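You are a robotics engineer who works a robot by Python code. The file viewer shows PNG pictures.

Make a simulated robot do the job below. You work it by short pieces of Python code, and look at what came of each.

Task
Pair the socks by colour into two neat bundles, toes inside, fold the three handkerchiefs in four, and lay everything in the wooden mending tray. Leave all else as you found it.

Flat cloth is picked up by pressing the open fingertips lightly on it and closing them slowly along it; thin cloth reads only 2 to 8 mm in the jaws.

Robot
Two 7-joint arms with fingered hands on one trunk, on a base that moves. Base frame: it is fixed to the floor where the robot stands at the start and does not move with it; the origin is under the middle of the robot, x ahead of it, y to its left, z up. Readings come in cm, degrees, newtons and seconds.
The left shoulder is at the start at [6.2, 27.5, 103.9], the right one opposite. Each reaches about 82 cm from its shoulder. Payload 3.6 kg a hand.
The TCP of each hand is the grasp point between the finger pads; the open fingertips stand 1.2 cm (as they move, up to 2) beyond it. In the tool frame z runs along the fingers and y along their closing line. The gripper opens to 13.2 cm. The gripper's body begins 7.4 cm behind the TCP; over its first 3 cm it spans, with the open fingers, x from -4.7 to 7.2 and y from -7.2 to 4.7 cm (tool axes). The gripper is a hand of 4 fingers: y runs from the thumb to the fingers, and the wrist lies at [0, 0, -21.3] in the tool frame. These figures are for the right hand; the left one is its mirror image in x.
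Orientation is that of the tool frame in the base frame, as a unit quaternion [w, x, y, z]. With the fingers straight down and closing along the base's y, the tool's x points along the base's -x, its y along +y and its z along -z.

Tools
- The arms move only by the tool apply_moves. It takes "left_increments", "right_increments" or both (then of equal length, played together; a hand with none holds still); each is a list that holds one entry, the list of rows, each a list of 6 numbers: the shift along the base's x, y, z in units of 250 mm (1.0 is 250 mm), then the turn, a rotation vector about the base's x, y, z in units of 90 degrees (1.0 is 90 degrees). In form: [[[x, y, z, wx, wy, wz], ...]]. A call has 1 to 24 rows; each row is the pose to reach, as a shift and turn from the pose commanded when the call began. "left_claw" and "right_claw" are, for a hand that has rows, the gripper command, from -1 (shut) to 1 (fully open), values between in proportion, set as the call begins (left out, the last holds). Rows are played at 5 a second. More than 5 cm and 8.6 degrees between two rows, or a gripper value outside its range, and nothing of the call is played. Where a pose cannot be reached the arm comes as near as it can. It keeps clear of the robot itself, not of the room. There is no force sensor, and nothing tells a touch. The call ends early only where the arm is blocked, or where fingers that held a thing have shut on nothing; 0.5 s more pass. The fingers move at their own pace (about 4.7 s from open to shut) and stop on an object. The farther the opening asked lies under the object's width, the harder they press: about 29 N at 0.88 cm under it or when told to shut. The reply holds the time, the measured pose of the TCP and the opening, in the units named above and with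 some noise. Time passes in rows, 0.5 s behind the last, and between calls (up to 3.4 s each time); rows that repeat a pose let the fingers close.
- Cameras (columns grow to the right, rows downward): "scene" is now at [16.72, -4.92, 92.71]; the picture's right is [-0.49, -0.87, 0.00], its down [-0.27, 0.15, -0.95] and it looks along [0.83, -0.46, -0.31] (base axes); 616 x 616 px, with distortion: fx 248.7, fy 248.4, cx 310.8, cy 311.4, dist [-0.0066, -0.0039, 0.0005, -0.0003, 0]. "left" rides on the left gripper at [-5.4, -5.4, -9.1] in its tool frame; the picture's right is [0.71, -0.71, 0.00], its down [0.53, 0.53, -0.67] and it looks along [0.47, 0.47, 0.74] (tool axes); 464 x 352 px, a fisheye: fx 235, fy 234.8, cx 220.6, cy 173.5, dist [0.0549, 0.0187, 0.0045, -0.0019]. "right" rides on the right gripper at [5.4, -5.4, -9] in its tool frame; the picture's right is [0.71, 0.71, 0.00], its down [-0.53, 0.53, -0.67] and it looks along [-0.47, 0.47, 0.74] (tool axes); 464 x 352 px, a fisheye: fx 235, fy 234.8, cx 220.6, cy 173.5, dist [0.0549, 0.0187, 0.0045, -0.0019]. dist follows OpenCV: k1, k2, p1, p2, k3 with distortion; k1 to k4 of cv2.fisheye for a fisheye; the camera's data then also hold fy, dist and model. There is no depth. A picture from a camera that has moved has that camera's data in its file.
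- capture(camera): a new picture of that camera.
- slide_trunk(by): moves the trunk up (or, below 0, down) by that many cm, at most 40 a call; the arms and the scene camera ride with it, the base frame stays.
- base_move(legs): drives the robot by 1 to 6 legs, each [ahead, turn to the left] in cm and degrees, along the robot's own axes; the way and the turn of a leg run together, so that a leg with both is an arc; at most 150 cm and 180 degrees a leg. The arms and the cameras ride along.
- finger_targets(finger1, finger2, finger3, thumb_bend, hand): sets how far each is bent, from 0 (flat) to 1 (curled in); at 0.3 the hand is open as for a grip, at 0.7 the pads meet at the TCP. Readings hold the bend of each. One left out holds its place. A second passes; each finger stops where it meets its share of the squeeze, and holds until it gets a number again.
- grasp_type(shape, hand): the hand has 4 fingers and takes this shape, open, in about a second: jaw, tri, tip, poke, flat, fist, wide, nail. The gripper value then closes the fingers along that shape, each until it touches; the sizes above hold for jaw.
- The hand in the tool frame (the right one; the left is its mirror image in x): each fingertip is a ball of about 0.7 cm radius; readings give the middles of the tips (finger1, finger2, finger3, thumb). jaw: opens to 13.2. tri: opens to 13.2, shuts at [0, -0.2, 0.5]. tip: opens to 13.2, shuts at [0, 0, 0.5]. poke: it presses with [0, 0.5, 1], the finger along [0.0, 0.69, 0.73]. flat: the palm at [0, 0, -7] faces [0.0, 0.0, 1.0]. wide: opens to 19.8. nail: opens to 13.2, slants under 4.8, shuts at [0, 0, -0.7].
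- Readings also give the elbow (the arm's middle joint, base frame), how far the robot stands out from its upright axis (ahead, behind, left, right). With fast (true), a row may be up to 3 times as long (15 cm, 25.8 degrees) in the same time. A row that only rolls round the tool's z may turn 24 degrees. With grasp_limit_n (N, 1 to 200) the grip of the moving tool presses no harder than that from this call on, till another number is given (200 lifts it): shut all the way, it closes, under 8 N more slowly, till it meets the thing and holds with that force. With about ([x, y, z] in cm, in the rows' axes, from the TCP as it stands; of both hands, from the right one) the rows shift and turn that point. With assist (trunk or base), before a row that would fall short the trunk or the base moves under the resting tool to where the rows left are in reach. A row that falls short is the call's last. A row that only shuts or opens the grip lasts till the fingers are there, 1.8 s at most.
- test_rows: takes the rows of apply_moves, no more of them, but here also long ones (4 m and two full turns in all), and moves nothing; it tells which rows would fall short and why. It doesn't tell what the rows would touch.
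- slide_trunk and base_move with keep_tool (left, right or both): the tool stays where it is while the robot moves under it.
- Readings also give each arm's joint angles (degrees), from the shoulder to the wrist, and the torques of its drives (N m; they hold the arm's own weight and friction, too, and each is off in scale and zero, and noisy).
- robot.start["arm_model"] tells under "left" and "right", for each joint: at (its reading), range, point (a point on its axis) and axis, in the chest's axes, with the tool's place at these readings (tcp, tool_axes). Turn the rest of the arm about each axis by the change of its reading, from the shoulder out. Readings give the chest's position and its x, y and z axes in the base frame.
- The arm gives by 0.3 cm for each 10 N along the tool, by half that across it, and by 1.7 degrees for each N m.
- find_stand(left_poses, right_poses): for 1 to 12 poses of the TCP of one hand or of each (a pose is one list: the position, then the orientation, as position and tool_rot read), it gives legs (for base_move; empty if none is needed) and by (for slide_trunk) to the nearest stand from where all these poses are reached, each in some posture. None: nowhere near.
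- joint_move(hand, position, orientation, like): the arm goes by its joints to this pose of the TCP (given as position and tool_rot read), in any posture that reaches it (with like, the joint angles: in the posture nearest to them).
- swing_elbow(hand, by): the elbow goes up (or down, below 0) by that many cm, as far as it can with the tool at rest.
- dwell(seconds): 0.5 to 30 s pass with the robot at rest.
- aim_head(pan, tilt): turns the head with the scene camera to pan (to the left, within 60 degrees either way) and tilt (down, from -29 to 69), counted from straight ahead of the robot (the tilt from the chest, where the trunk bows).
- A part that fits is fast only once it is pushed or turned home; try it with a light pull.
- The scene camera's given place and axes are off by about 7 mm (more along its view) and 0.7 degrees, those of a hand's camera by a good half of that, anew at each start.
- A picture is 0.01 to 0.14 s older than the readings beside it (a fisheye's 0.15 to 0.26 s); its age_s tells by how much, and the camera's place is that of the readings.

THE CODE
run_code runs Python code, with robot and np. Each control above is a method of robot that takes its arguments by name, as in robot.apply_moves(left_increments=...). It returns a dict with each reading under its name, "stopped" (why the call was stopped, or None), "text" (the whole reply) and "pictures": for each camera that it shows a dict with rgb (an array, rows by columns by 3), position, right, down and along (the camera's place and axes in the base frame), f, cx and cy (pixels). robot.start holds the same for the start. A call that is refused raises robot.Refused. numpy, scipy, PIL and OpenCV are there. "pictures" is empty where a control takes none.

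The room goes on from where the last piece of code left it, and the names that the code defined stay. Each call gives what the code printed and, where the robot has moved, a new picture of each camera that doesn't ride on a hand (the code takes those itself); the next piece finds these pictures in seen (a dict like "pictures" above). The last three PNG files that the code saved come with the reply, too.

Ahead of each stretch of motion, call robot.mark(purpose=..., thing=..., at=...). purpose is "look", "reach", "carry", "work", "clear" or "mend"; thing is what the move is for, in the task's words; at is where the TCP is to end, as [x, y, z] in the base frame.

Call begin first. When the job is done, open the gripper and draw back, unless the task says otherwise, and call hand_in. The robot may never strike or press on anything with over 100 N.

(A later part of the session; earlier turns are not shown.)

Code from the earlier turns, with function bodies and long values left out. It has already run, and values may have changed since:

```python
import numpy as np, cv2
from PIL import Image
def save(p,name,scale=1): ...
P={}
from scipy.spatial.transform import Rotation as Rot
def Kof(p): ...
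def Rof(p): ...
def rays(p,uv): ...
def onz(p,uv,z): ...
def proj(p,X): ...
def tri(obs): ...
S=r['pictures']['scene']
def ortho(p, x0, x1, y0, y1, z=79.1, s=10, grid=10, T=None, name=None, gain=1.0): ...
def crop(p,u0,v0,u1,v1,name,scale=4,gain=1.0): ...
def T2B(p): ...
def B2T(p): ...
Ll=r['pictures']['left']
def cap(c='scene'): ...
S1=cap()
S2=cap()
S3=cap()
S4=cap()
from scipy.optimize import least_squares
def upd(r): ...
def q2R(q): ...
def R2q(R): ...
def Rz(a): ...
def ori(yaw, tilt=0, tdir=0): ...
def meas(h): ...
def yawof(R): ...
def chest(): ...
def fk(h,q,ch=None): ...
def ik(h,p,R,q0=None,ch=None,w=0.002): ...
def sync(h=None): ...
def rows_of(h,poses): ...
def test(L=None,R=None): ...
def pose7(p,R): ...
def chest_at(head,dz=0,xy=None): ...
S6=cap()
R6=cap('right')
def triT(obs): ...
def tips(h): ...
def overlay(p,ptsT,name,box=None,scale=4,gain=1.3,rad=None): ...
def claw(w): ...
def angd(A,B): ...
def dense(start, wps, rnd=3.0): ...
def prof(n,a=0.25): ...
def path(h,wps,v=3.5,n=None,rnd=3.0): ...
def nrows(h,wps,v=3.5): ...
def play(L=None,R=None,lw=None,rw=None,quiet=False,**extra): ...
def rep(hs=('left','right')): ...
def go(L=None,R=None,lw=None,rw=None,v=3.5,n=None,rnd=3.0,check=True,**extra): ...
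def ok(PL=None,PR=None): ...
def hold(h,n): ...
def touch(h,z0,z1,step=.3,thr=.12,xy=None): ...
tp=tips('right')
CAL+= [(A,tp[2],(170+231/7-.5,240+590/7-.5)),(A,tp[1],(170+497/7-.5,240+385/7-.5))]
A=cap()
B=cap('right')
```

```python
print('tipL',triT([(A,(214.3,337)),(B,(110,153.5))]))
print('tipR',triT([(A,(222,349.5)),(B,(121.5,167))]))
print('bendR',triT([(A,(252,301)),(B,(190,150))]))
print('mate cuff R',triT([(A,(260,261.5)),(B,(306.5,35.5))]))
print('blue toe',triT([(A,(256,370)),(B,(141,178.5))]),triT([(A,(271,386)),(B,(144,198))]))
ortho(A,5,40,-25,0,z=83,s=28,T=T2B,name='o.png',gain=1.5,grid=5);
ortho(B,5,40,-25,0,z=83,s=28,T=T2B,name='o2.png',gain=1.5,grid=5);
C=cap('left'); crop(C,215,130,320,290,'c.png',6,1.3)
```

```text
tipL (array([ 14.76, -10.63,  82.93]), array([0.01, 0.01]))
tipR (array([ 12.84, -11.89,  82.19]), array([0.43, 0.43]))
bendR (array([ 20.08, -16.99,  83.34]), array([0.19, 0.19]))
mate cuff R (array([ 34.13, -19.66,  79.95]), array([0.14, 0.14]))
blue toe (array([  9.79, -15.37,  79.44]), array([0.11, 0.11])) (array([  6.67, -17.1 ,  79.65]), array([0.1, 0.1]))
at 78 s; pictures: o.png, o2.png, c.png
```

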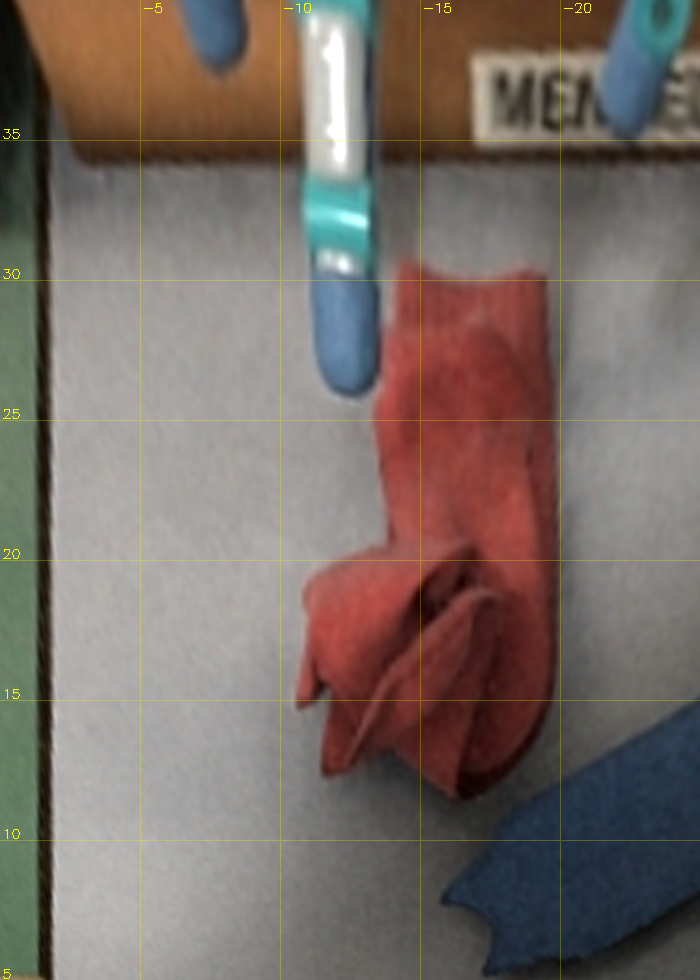

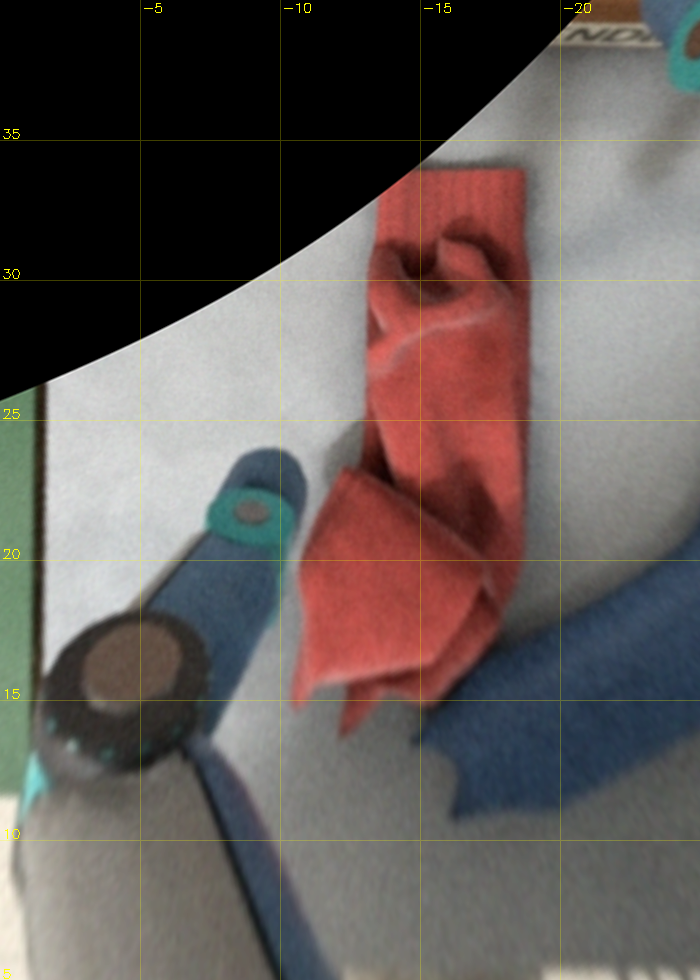

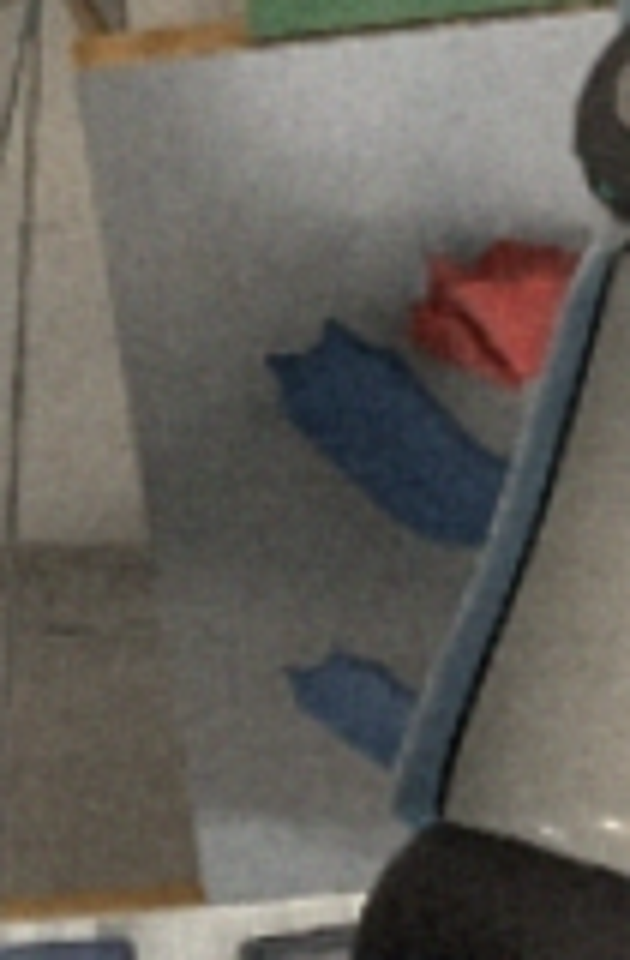

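```python
tp=tips('right'); CAL+=[(A,tp[2],(170+367/7-.5,240+262/7-.5))]
def tipsof(pos,yaw,ft): return np.array(ft)@ori(yaw).T+np.array(pos)
t6=tipsof((30.73,-46.33,93.05),90,[[9.61,.03,-.99],[-.02,7.2,.53],[-9.61,.05,-.99],[-.03,-7.33,.46]])
CAL6=[(S6,t6[i],(330+u/7-.5,120+v/7-.5)) for i,(u,v) in enumerate([(852,410),(662,657),(152,497),(367,398)])]
OBS={'P0':(P['scene'],'s',dict(a=(78,776),r1=(223,683),r2=(239,698),b1=(449,656),b2=(474,669),c2=(832,530),t2=(333,540),t3=(636,514),t4=(675,527))),
'S':(S,'s',dict(a=(301,805),r1=(345,711),r2=(365,728),b1=(496,677),b2=(518,693),c1=(1134,627),c2=(830,436),t2=(364,514),t3=(629,433),t4=(669,479),t1=(666,506),p1=(269,729),p2=(325,572))),
'S1':(S1,'s',dict(r1=(141,917),r2=(171,943),b1=(360,812),b2=(392,833),c1=(1010,609),c2=(697,440),t2=(150,613),t3=(490,461),t4=(542,513),t1=(544,543),a=(85,1102),p1=(20,981),p2=(100,703))),
'S2':(S2,'s',dict(r1=(118,1073),r2=(154,1111),b1=(377,924),b2=(414,956),c1=(1095,653),c2=(725,455),t2=(134,668),t3=(509,481),t4=(570,544),t1=(571,575),p2=(81,772))),
'S3':(S3,'s',dict(c1=(755,607),c2=(430,518),t3=(157,608),t4=(268,672),t1=(271,696))),
'S4':(S4,'s',dict(a=(232,948),r1=(286,787),r2=(311,821),b1=(486,727),b2=(518,758),c2=(897,333),t2=(296,472),t3=(646,335),t4=(703,412),t1=(699,445),p1=(185,821),p2=(254,554))),
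'S6':(S6,'s',dict(a=(261,965),r1=(313,801),r2=(341,834),b1=(512,741),b2=(543,772),c2=(901,356),t2=(319,490),t3=(657,357),t4=(714,429),t1=(711,463),p1=(211,835),p2=(276,572))),
'L0':(P['left'],'l',dict(a=(286,208),r1=(210,68),r2=(269,90),p1=(145,143))),
'Ll':(Ll,'l',dict(a=(353,106),r2=(350,38),p1=(272,64))),
'C':(C,'l',dict(a=(456,286),b1=(540,367),b2=(518,378),p1=(523,245),p2=(741,232))),
'R6':(R6,'r',dict(t1=(249,91),b1=(355,516),b2=(398,526))),
'B':(B,'r',dict(b1=(282,357),b2=(288,396)))}
def fix(p,x,dt=np.zeros(3)):
    R=Rof(p); R2=R@Rot.from_rotvec(np.radians(x[3:6])).as_matrix(); q=dict(p)
    q['position']=np.array(p['position'])+R@x[:3]+dt; q['right'],q['down'],q['along']=R2.T; return q
names=sorted({k for v in OBS.values() for k in v[2]})
X0=np.array([tri([(v[0],((np.array(v[2][k])-.5)/2)) for v in OBS.values() if k in v[2]])[0] for k in names])
keys=list(OBS)
def unpack(x): return dict(s=x[:6],l=x[6:12],r=x[12:18]),x[18:18+3*len(names)].reshape(-1,3),x[18+3*len(names):].reshape(-1,3)
def resid(x,verbose=False):
    M,X,D=unpack(x); out=[]
    for j,k in enumerate(keys):
        p,c,d=OBS[k]; q=fix(p,M[c],D[j]); ks=list(d)
        e=proj(q,X[[names.index(n) for n in ks]])-(np.array([d[n] for n in ks])-.5)/2
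        out.append(e.ravel()/0.7); out.append(D[j]/(0.08 if c=='s' else .3))
        if verbose: print(k,np.abs(e).max().round(2),D[j])
    for p,Xt,uv in CAL+CAL6:
        Xb=T2B(Xt); e=(proj(fix(p,M['s']),Xb)[0]-uv)*np.linalg.norm(Xb-p['position'])/p['f']; out.append(e/0.4)
        if verbose: print('tip',Xt,e)
    out+= [M['s'][:3]/[.6,.6,1.0],M['s'][3:]/.6,M['l'][:3]/.35,M['l'][3:]/.35,M['r'][:3]/.35,M['r'][3:]/.35]
    return np.concatenate(out)
sol=least_squares(resid,np.r_[np.zeros(18),X0.ravel(),np.zeros(3*len(keys))],loss='soft_l1')
resid(sol.x,True); MC,Xs,_=unpack(sol.x); print(MC)
for n,x in zip(names,B2T(Xs)): print(n,x)
```

```text
P0 1.71 [0.02 0.   0.01]
S 0.9 [-0.02  0.04  0.01]
S1 1.91 [-0.   -0.06 -0.03]
S2 0.66 [ 0.01 -0.02 -0.03]
S3 6.06 [0.   0.01 0.03]
S4 0.69 [-0.03  0.02  0.02]
S6 1.12 [-0.    0.01 -0.02]
L0 0.83 [ 0.19 -0.03  0.12]
Ll 0.41 [ 0.08 -0.04 -0.02]
C 6.67 [ 0.7  -0.04 -0.05]
R6 3.92 [-0.23  0.14  0.04]
B 0.31 [ 0.04 -0.05  0.  ]
tip [ 4.97 -8.15 80.83] [-0.31 -0.35]
tip [ 14.95 -13.95  82.86] [-0.08 -0.05]
tip [ 13.95 -11.2   88.5 ] [ 0.11 -0.1 ]
tip [ 19.69 -15.79  86.77] [-0.13 -0.23]
tip [ 16.5  -14.88  93.01] [ 0.14 -0.09]
tip [ 30.7  -55.94  94.04] [0.01 0.  ]
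tip [ 23.53 -46.31  92.52] [-0.09 -0.06]
tip [ 30.68 -36.72  94.04] [0.08 0.14]
tip [ 38.06 -46.3   92.59] [ 0.06 -0.05]
{'s': array([-0.28, -0.65,  1.06,  0.03,  0.27,  0.5 ]), 'l': array([ 0.26, -0.37, -0.75, -0.05,  0.42, -0.34]), 'r': array([ 0.26,  0.29,  0.13, -0.09,  0.29, -0.22])}
a [ 0.92 -0.56 79.95]
b1 [ 10.49 -15.7   80.21]
b2 [  7.44 -17.45  80.46]
c1 [  0.49 -83.3   79.5 ]
c2 [ 59.73 -83.36  80.07]
p1 [ 9.18  3.6  80.13]
p2 [33.75  3.13 80.34]
r1 [ 9.65 -2.57 80.32]
r2 [ 6.87 -4.5  80.49]
t1 [ 38.97 -42.65  80.38]
t2 [39.09 -2.08 84.74]
t3 [ 59.58 -42.91  84.26]
t4 [ 38.8  -42.71  84.58]
at 78 s; pictures: none, as the robot has not moved
```

```python
ZT=79.97
def cap(c='scene'):
    p=robot.capture(camera=c)['pictures'][c]; q=fix(p,MC[c[0]]); q['raw']=p; return q
A=cap(); B=cap('right')
print('tipL',triT([(A,(214.3,337)),(B,(110,153.5))]))
print('tipR',triT([(A,(222,349.5)),(B,(121.5,167))]))
print('bendR',triT([(A,(252,301)),(B,(190,150))]))
print('mate cuff R',triT([(A,(260,261.5)),(B,(306.5,35.5))]))
def top(p,x0,x1,y0,y1,z=ZT,s=18,name='o.png',gain=1.4,grid=5): return ortho(p,x0,x1,y0,y1,z=z,s=s,T=T2B,name=name,gain=gain,grid=grid)
a=top(A,5,40,-25,-3,z=83.5,s=28,name=None); b=top(B,5,40,-25,-3,z=83.5,s=28,name=None); Image.fromarray(np.hstack([a,b])).save('o.png')
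a=top(A,5,40,-25,-3,z=81,s=28,name=None); b=top(B,5,40,-25,-3,z=81,s=28,name=None); Image.fromarray(np.hstack([a,b])).save('o2.png')
```

```text
tipL (array([ 15.24, -11.16,  83.65]), array([0.03, 0.03]))
tipR (array([ 13.39, -12.38,  82.94]), array([0.47, 0.47]))
bendR (array([ 20.38, -17.32,  83.99]), array([0.2, 0.2]))
mate cuff R (array([ 34.05, -19.96,  80.59]), array([0.06, 0.06]))
at 78 s; pictures: o.png, o2.png
```

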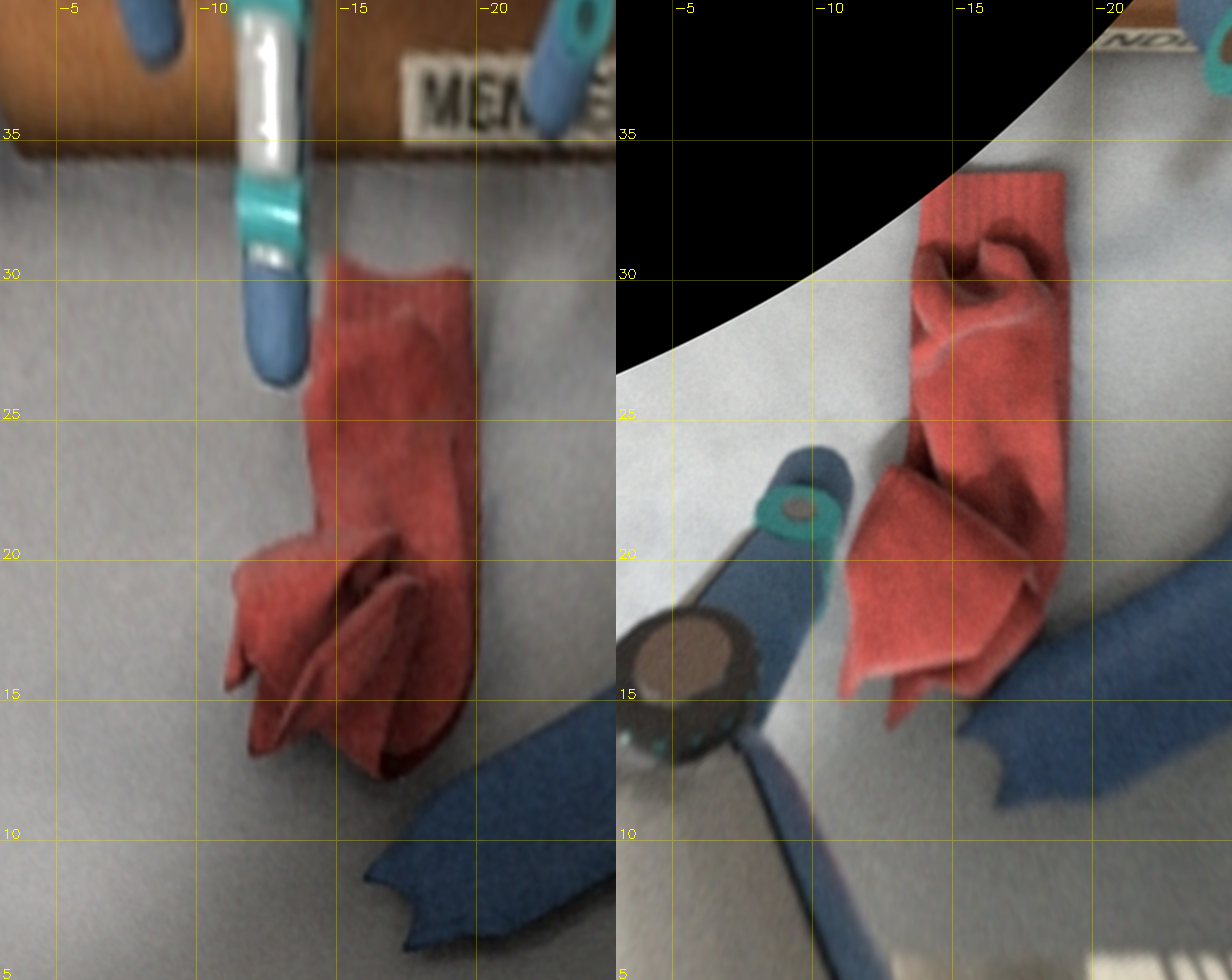

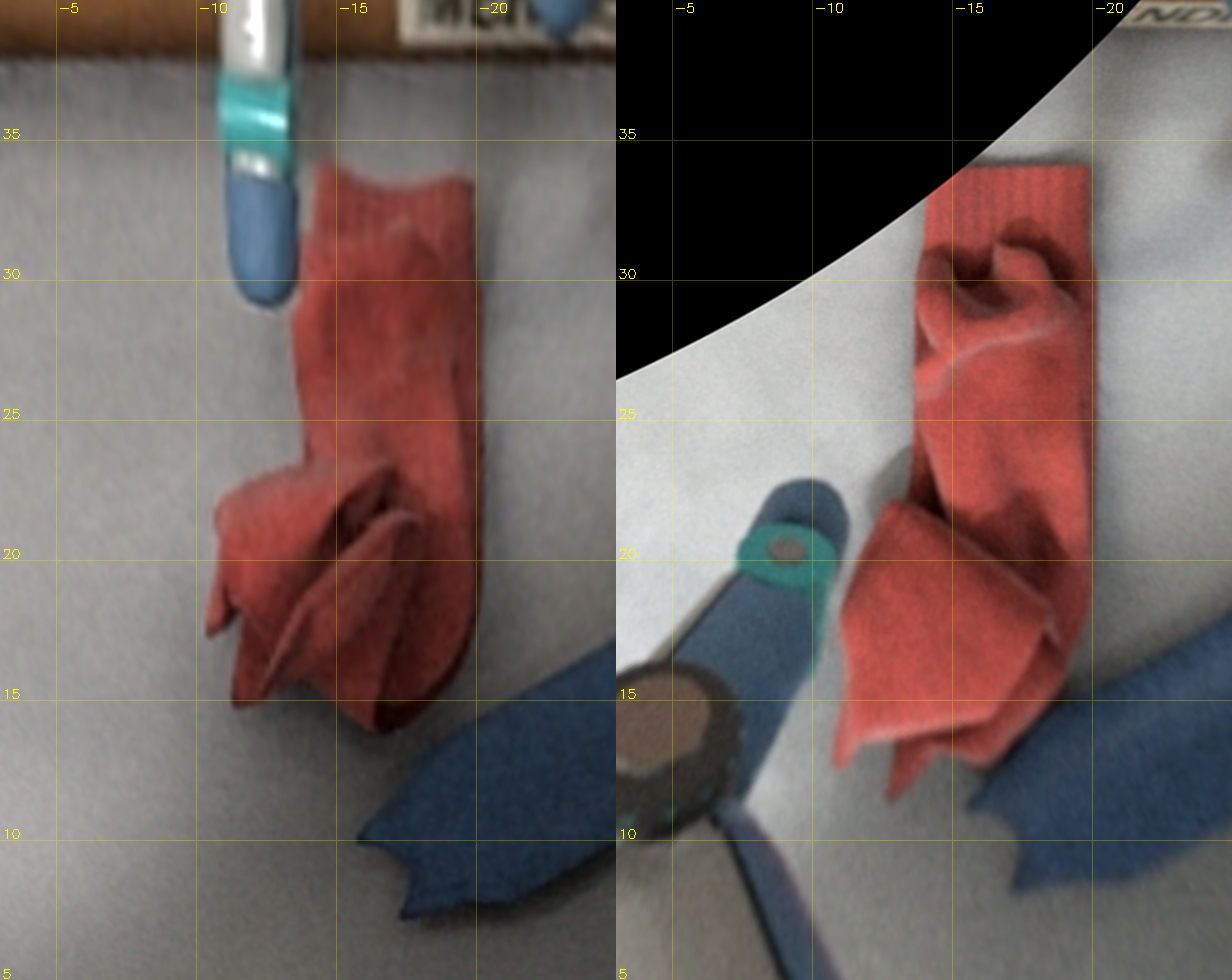

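```python
robot.mark(purpose='mend',thing='red socks (toes)',at=list(T2B([15.7,-12.6,84.2])))
Rg=ori(66,35,-24)
W=[((17,-13,92),ori(100,18,-24)),((12.2,-11,87),Rg),((13.4,-11.6,84.3),Rg)]
r=go(R=W,rw=5,v=3.2)
A=cap(); B=cap('right'); overlay(B,[],'r.png',None,2); overlay(A,tips('right'),'c.png',(130,240,310,420),5,rad=.7); print(tips('right'))
```

```text
t=83.5 right p=[ 13.34 -11.56  84.2 ] err=[-0.06  0.04 -0.1 ] aerr=0.3 yaw=66 w=5.08 bend=[0.06, 0.55, 0.09, 0.54] tips=[-0.02, 3.19, 0.52],[-0.02, -3.2, 0.5]
     q=[63.1, 13.3, -96.4, 94.4, -135.7, 103.1, 155.0] tq=[8.97, 1.62, 4.28, 1.86, -0.11, 0.38, -0.02]
[[  8.91 -20.13  84.97]
 [ 11.24 -10.61  81.94]
 [ 16.66  -2.93  84.7 ]
 [ 16.01 -12.71  85.63]]
at 84 s; pictures: scene, r.png, c.png
```

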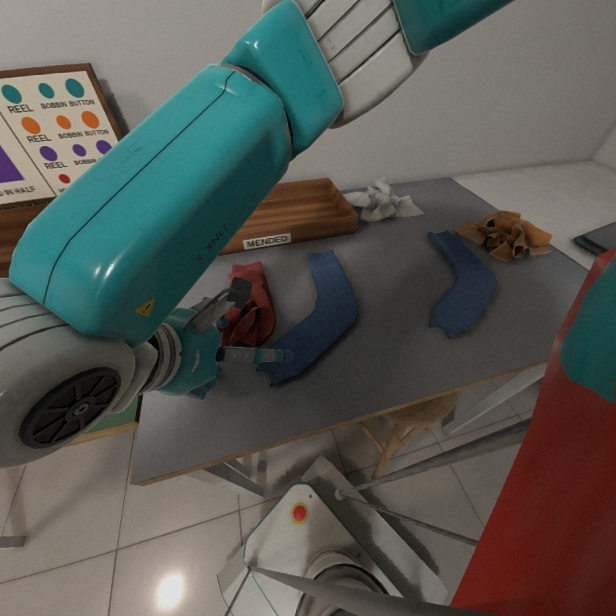

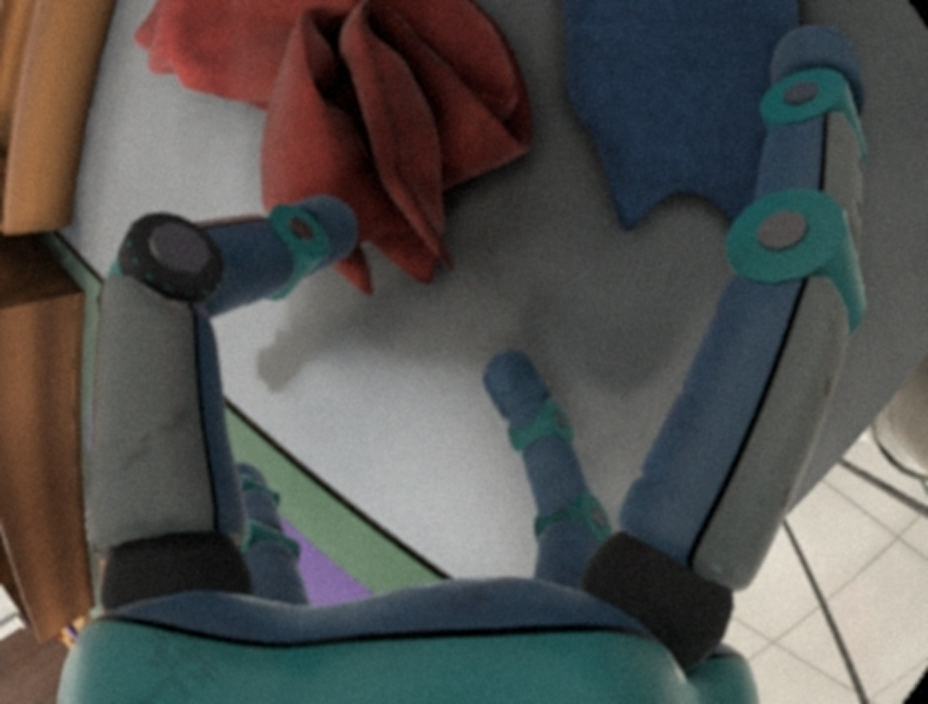

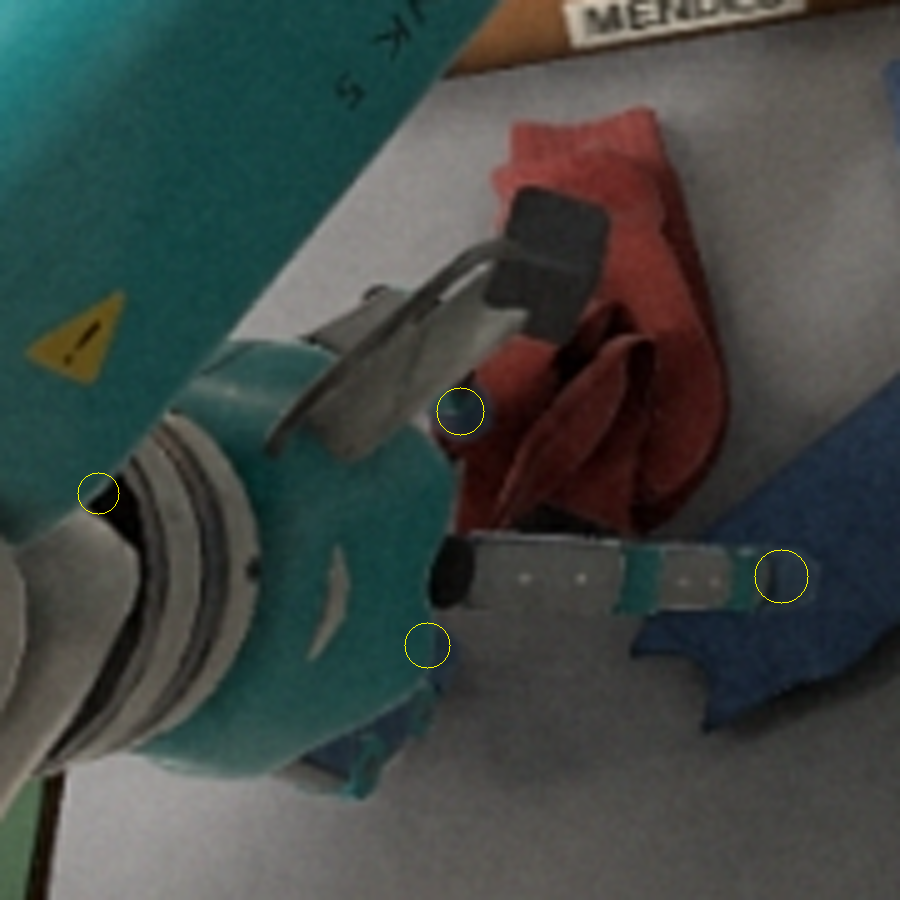

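```python
r=go(R=[((14.8,-12.9,83.55),Rg)],v=1.0)
B=cap('right'); overlay(B,[],'r0.png',None,2)
r=go(R=[((15.0,-13.0,84.3),Rg)],rw=0,n=10)
B=cap('right'); overlay(B,[],'r1.png',None,2)
r=go(R=[((13.3,-11.2,88.5),ori(60,25,-35))],v=2)
B=cap('right'); overlay(B,[],'r.png',None,2)
```

```text
t=84.4 right p=[ 14.81 -12.88  83.5 ] err=[ 0.01  0.02 -0.05] aerr=0.4 yaw=66 w=5.08 bend=[0.06, 0.55, 0.09, 0.54] tips=[-0.02, 3.19, 0.52],[-0.02, -3.2, 0.5]
     q=[62.5, 16.1, -97.2, 95.4, -136.8, 101.3, 154.3] tq=[8.87, 1.3, 4.26, 1.82, -0.1, 0.43, 0.02]
t=89.1 right p=[ 15.   -13.    84.24] err=[ 0.    0.   -0.06] aerr=0.3 yaw=66 w=0.0 bend=[0.28, 0.67, 0.28, 0.7] tips=[-0.03, 0.94, 0.77],[-0.07, 0.57, 0.23]
     q=[63.1, 16.9, -96.7, 96.8, -136.3, 101.9, 154.3] tq=[9.29, 1.74, 4.16, 1.9, -0.08, 0.51, 0.04]
t=91.6 right p=[ 13.24 -11.16  88.45] err=[-0.06  0.04 -0.05] aerr=0.4 yaw=61 w=0.0 bend=[0.15, 0.7, 0.15, 0.74] tips=[-0.09, 0.65, 0.62],[-0.05, -0.03, 0.2]
     q=[64.3, 19.1, -85.9, 99.6, -125.7, 103.3, 154.1] tq=[9.71, 1.5, 4.55, 1.82, -0.05, 0.31, 0.02]
at 92 s; pictures: scene, r0.png, r1.png, r.png
```

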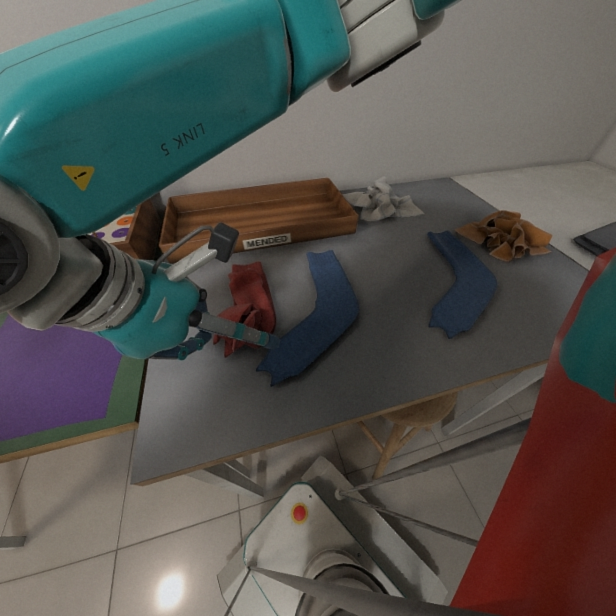

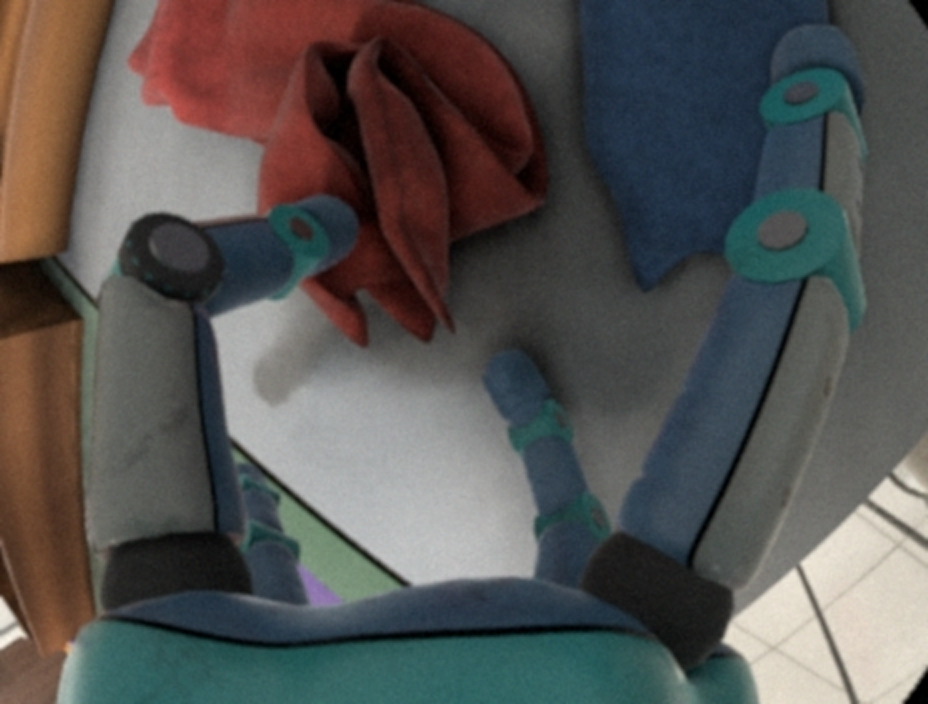

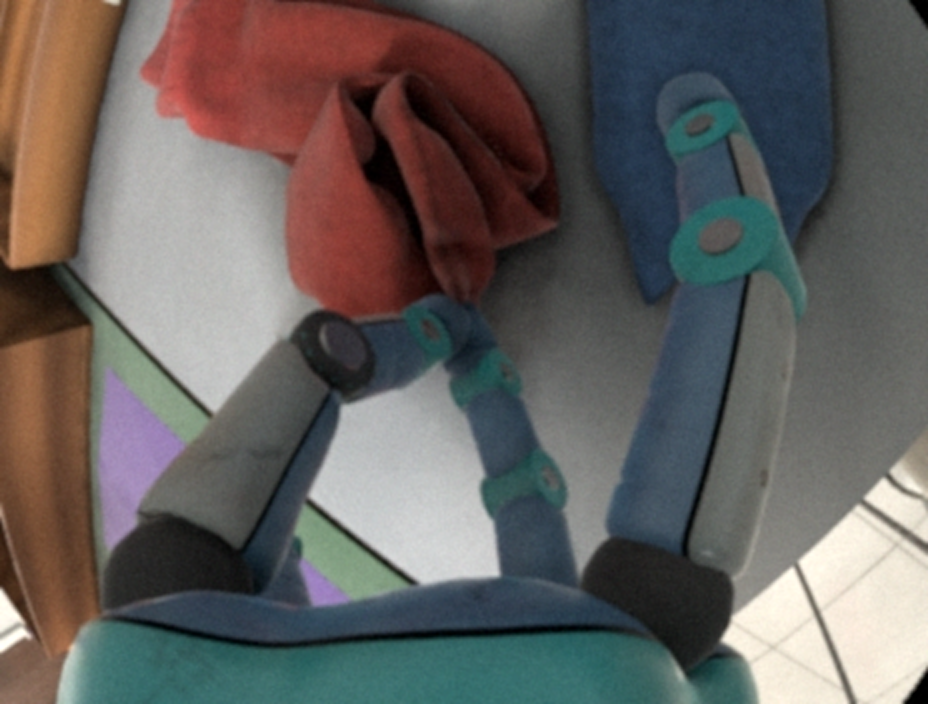

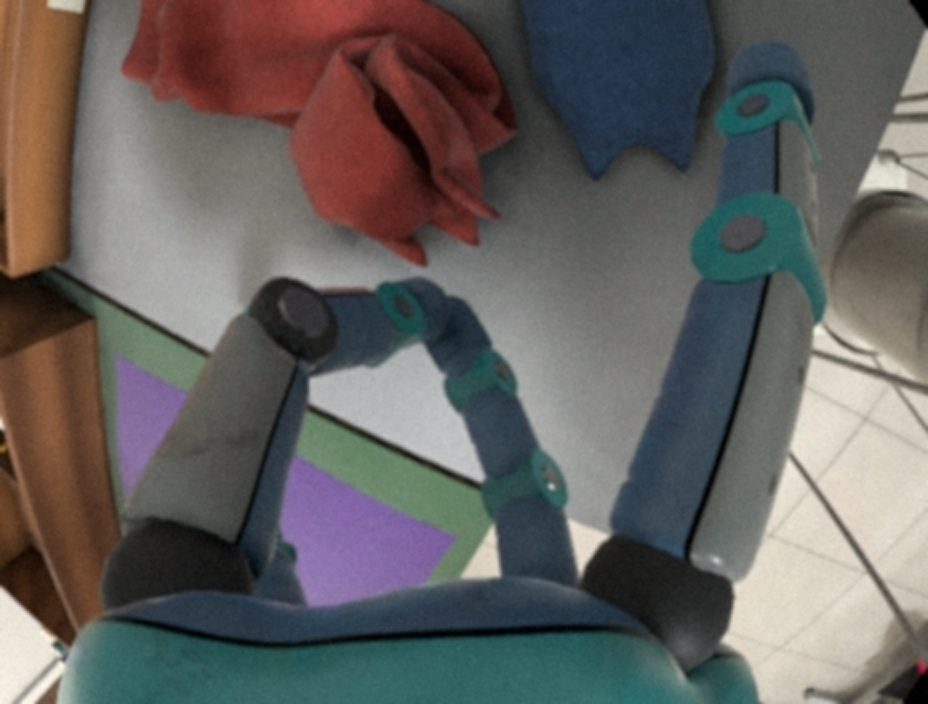

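```python
A=cap(); B=cap('right'); crop(A,190,280,300,380,'c.png',9,1.4); crop(B,120,0,280,150,'c2.png',6,1.3)
```

```text
at 92 s; pictures: c.png, c2.png
```

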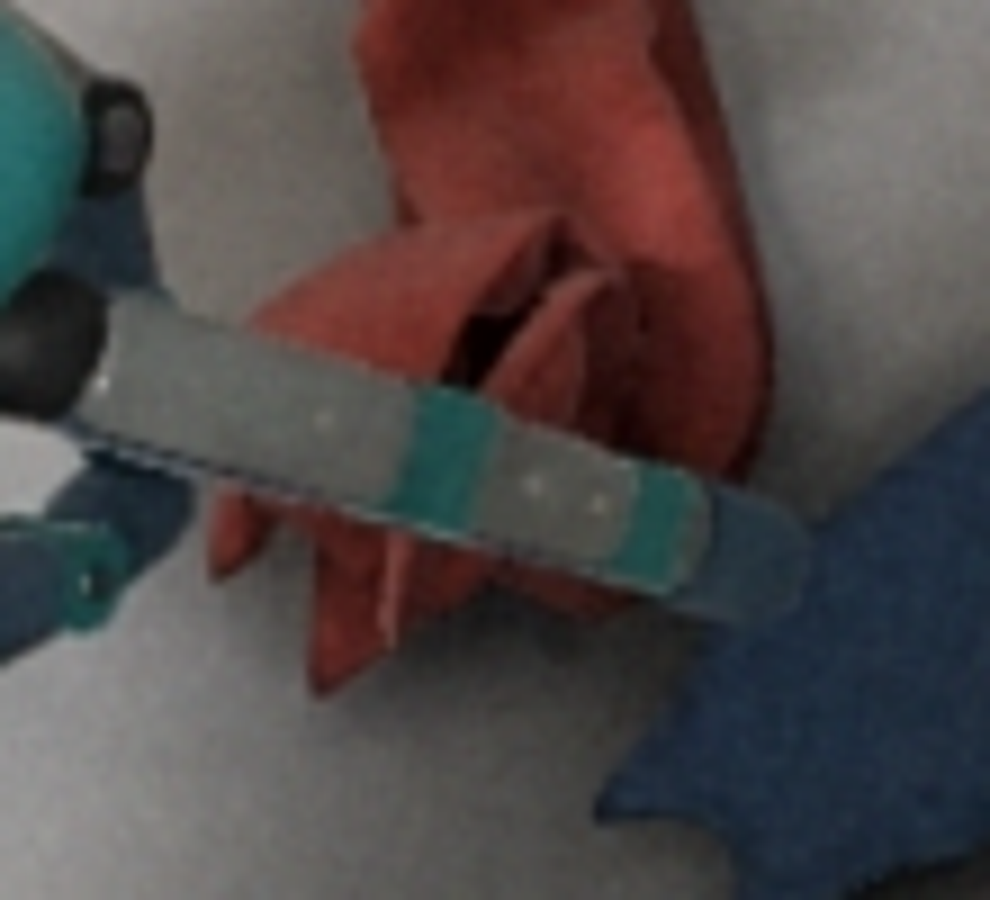

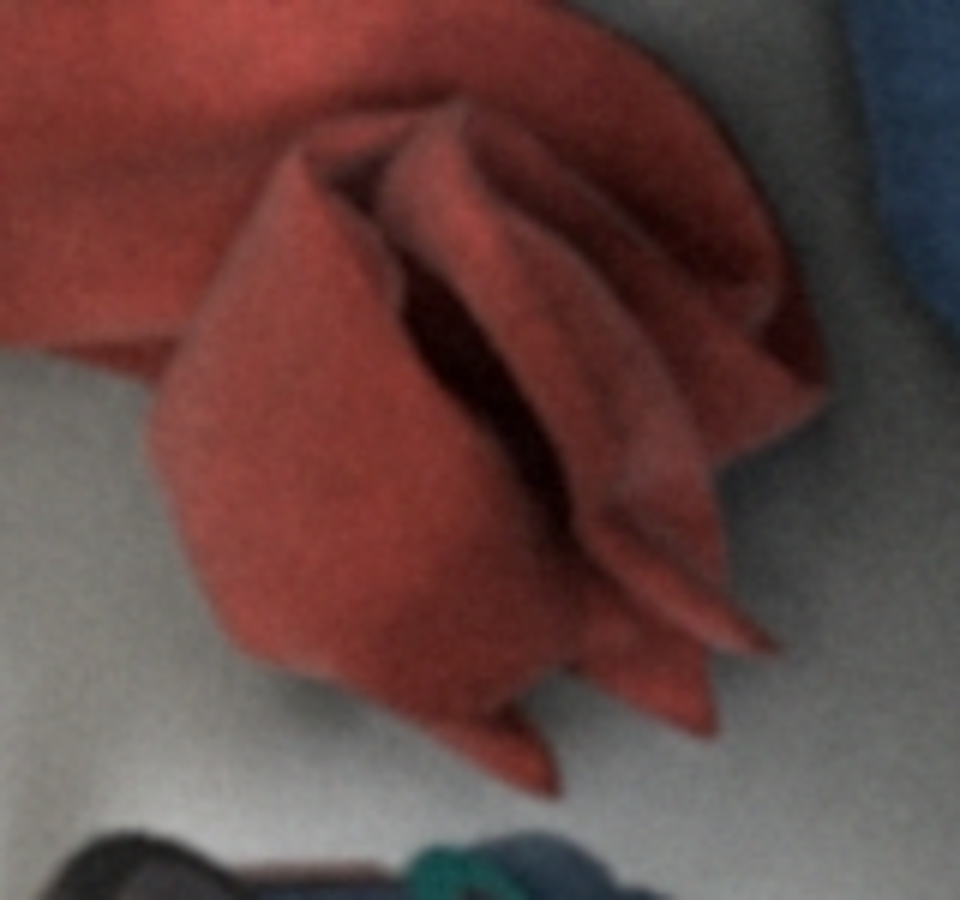

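```python
for a,b in (((213.4,344.2),(212.5,132.5)),((224.8,356.8),(238.7,122.5)),((232.8,351.7),(249.5,108.3)),((256,348),(257.5,65.5)),((251.5,303),(169.5,23.5)),((257.5,310),(197,16.5))):
    print(triT([(A,a),(B,b)]))
top(B,5,30,-25,-3,z=82.5,s=36);
```

```text
(array([ 15.25, -10.51,  82.03]), array([0.04, 0.04]))
(array([ 13.83, -11.58,  80.25]), array([0.04, 0.04]))
(array([ 13.21, -13.19,  81.99]), array([0.04, 0.04]))
(array([ 13.92, -16.31,  80.47]), array([0.03, 0.03]))
(array([ 19.89, -17.14,  84.08]), array([0.15, 0.15]))
(array([ 17.88, -17.89,  84.49]), array([0.2, 0.2]))
at 92 s; pictures: o.png
```

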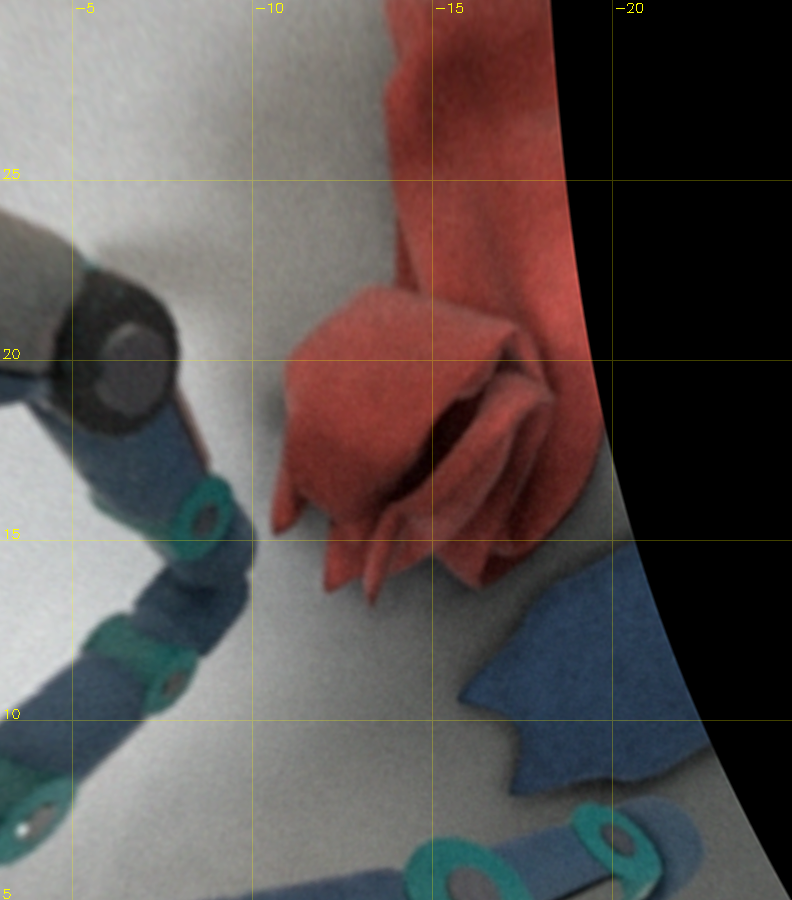

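```python
robot.mark(purpose='mend',thing='red socks (lay the feet flat again)',at=list(T2B([9.5,-6.3,82.5])))
Rg=ori(143)
r=go(R=[((14.6,-12,89),ori(130,4,-35)),((15.5,-12.7,87),Rg),((15.5,-12.7,83.4),Rg)],rw=8,n=17)
B=cap('right'); overlay(B,[],'r0.png',None,2)
r=play(R=hold('right',14),rw=0)
B=cap('right'); overlay(B,[],'r1.png',None,2)
r=go(R=[((14,-11,86.5),ori(138)),((11.5,-8.3,86),ori(130))],v=2)
B=cap('right'); overlay(B,[],'r.png',None,2)
```

```text
t=95.5 right p=[ 15.52 -12.68  83.27] err=[ 0.02  0.02 -0.13] aerr=0.4 yaw=143 w=8.08 bend=[0.05, 0.45, 0.06, 0.45] tips=[0.0, 4.67, 0.65],[0.03, -4.67, 0.47]
     q=[64.8, 34.4, -92.3, 98.7, -113.4, 67.2, 59.1] tq=[10.13, 3.18, 4.67, 1.61, -0.02, 0.01, 0.06]
t=101.4 right p=[ 15.47 -12.71  83.34] err=[-0.03 -0.01 -0.06] aerr=0.3 yaw=143 w=0.0 bend=[0.27, 0.66, 0.16, 0.7] tips=[0.05, 0.59, 0.96],[0.03, -0.56, 0.78]
     q=[64.8, 34.5, -92.3, 99.0, -113.4, 67.3, 59.3] tq=[10.13, 2.86, 4.49, 1.49, 0.03, -0.03, 0.02]
t=103.1 right p=[11.48 -8.28 85.93] err=[-0.02  0.02 -0.07] aerr=0.0 yaw=130 w=0.0 bend=[0.27, 0.66, 0.16, 0.7] tips=[0.05, 0.59, 0.96],[0.03, -0.56, 0.78]
     q=[66.4, 26.8, -88.5, 98.6, -113.3, 73.8, 78.0] tq=[10.2, 2.86, 4.98, 1.78, 0.06, -0.01, -0.03]
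at 103 s; pictures: scene, r0.png, r1.png, r.png
```

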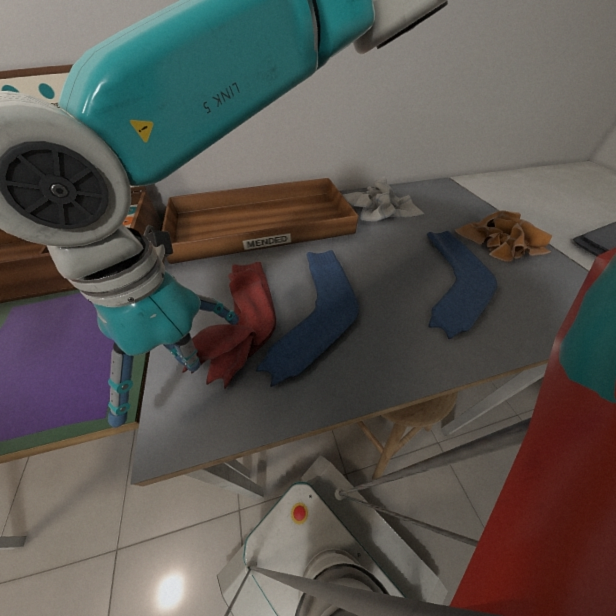

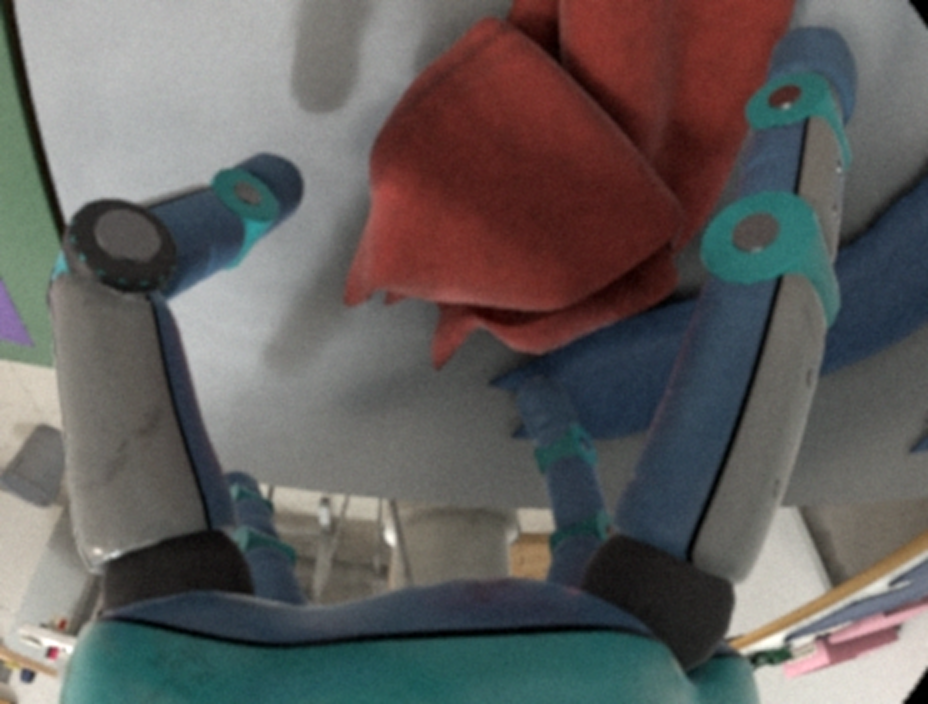

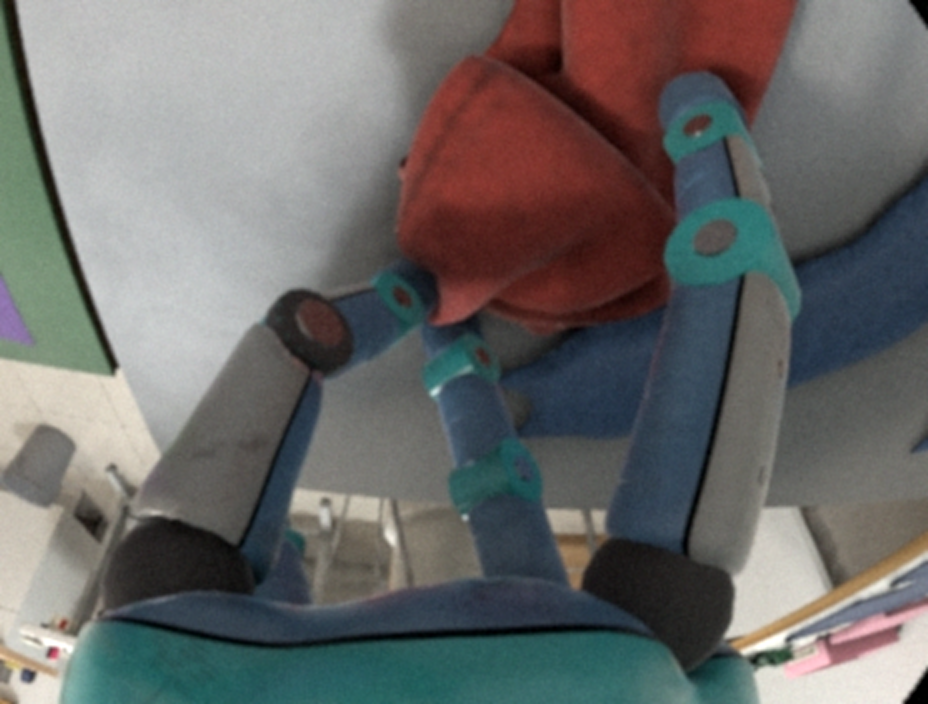

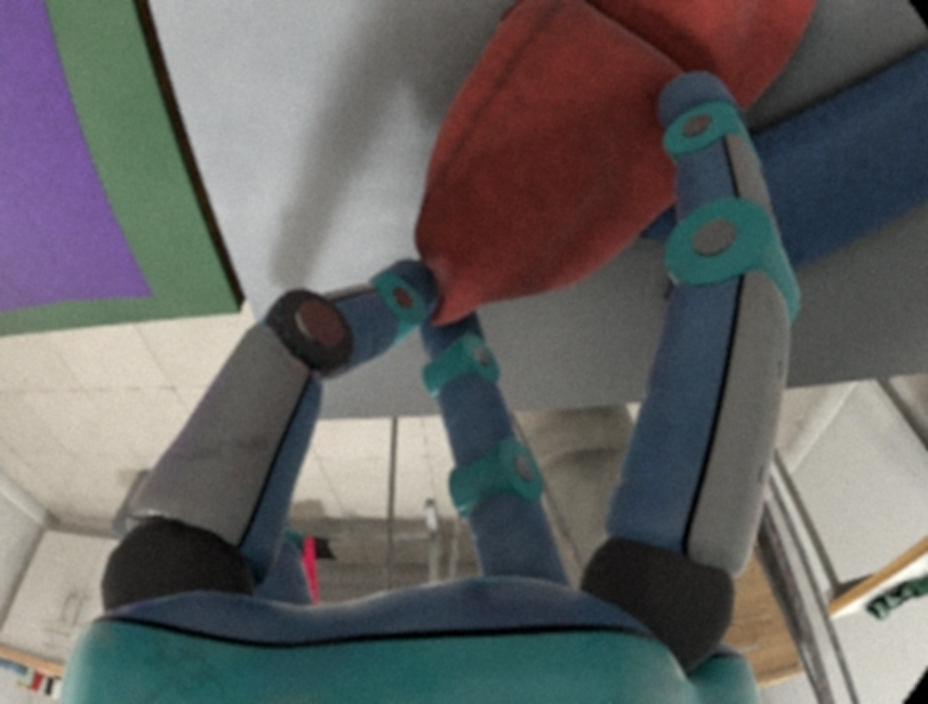

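```python
A=cap(); crop(A,160,250,300,400,'c.png',7,1.4); top(A,0,38,-28,2,z=81.5,s=26); C=cap('left'); crop(C,215,130,320,290,'c2.png',6,1.3)
```

```text
at 103 s; pictures: c.png, o.png, c2.png
```

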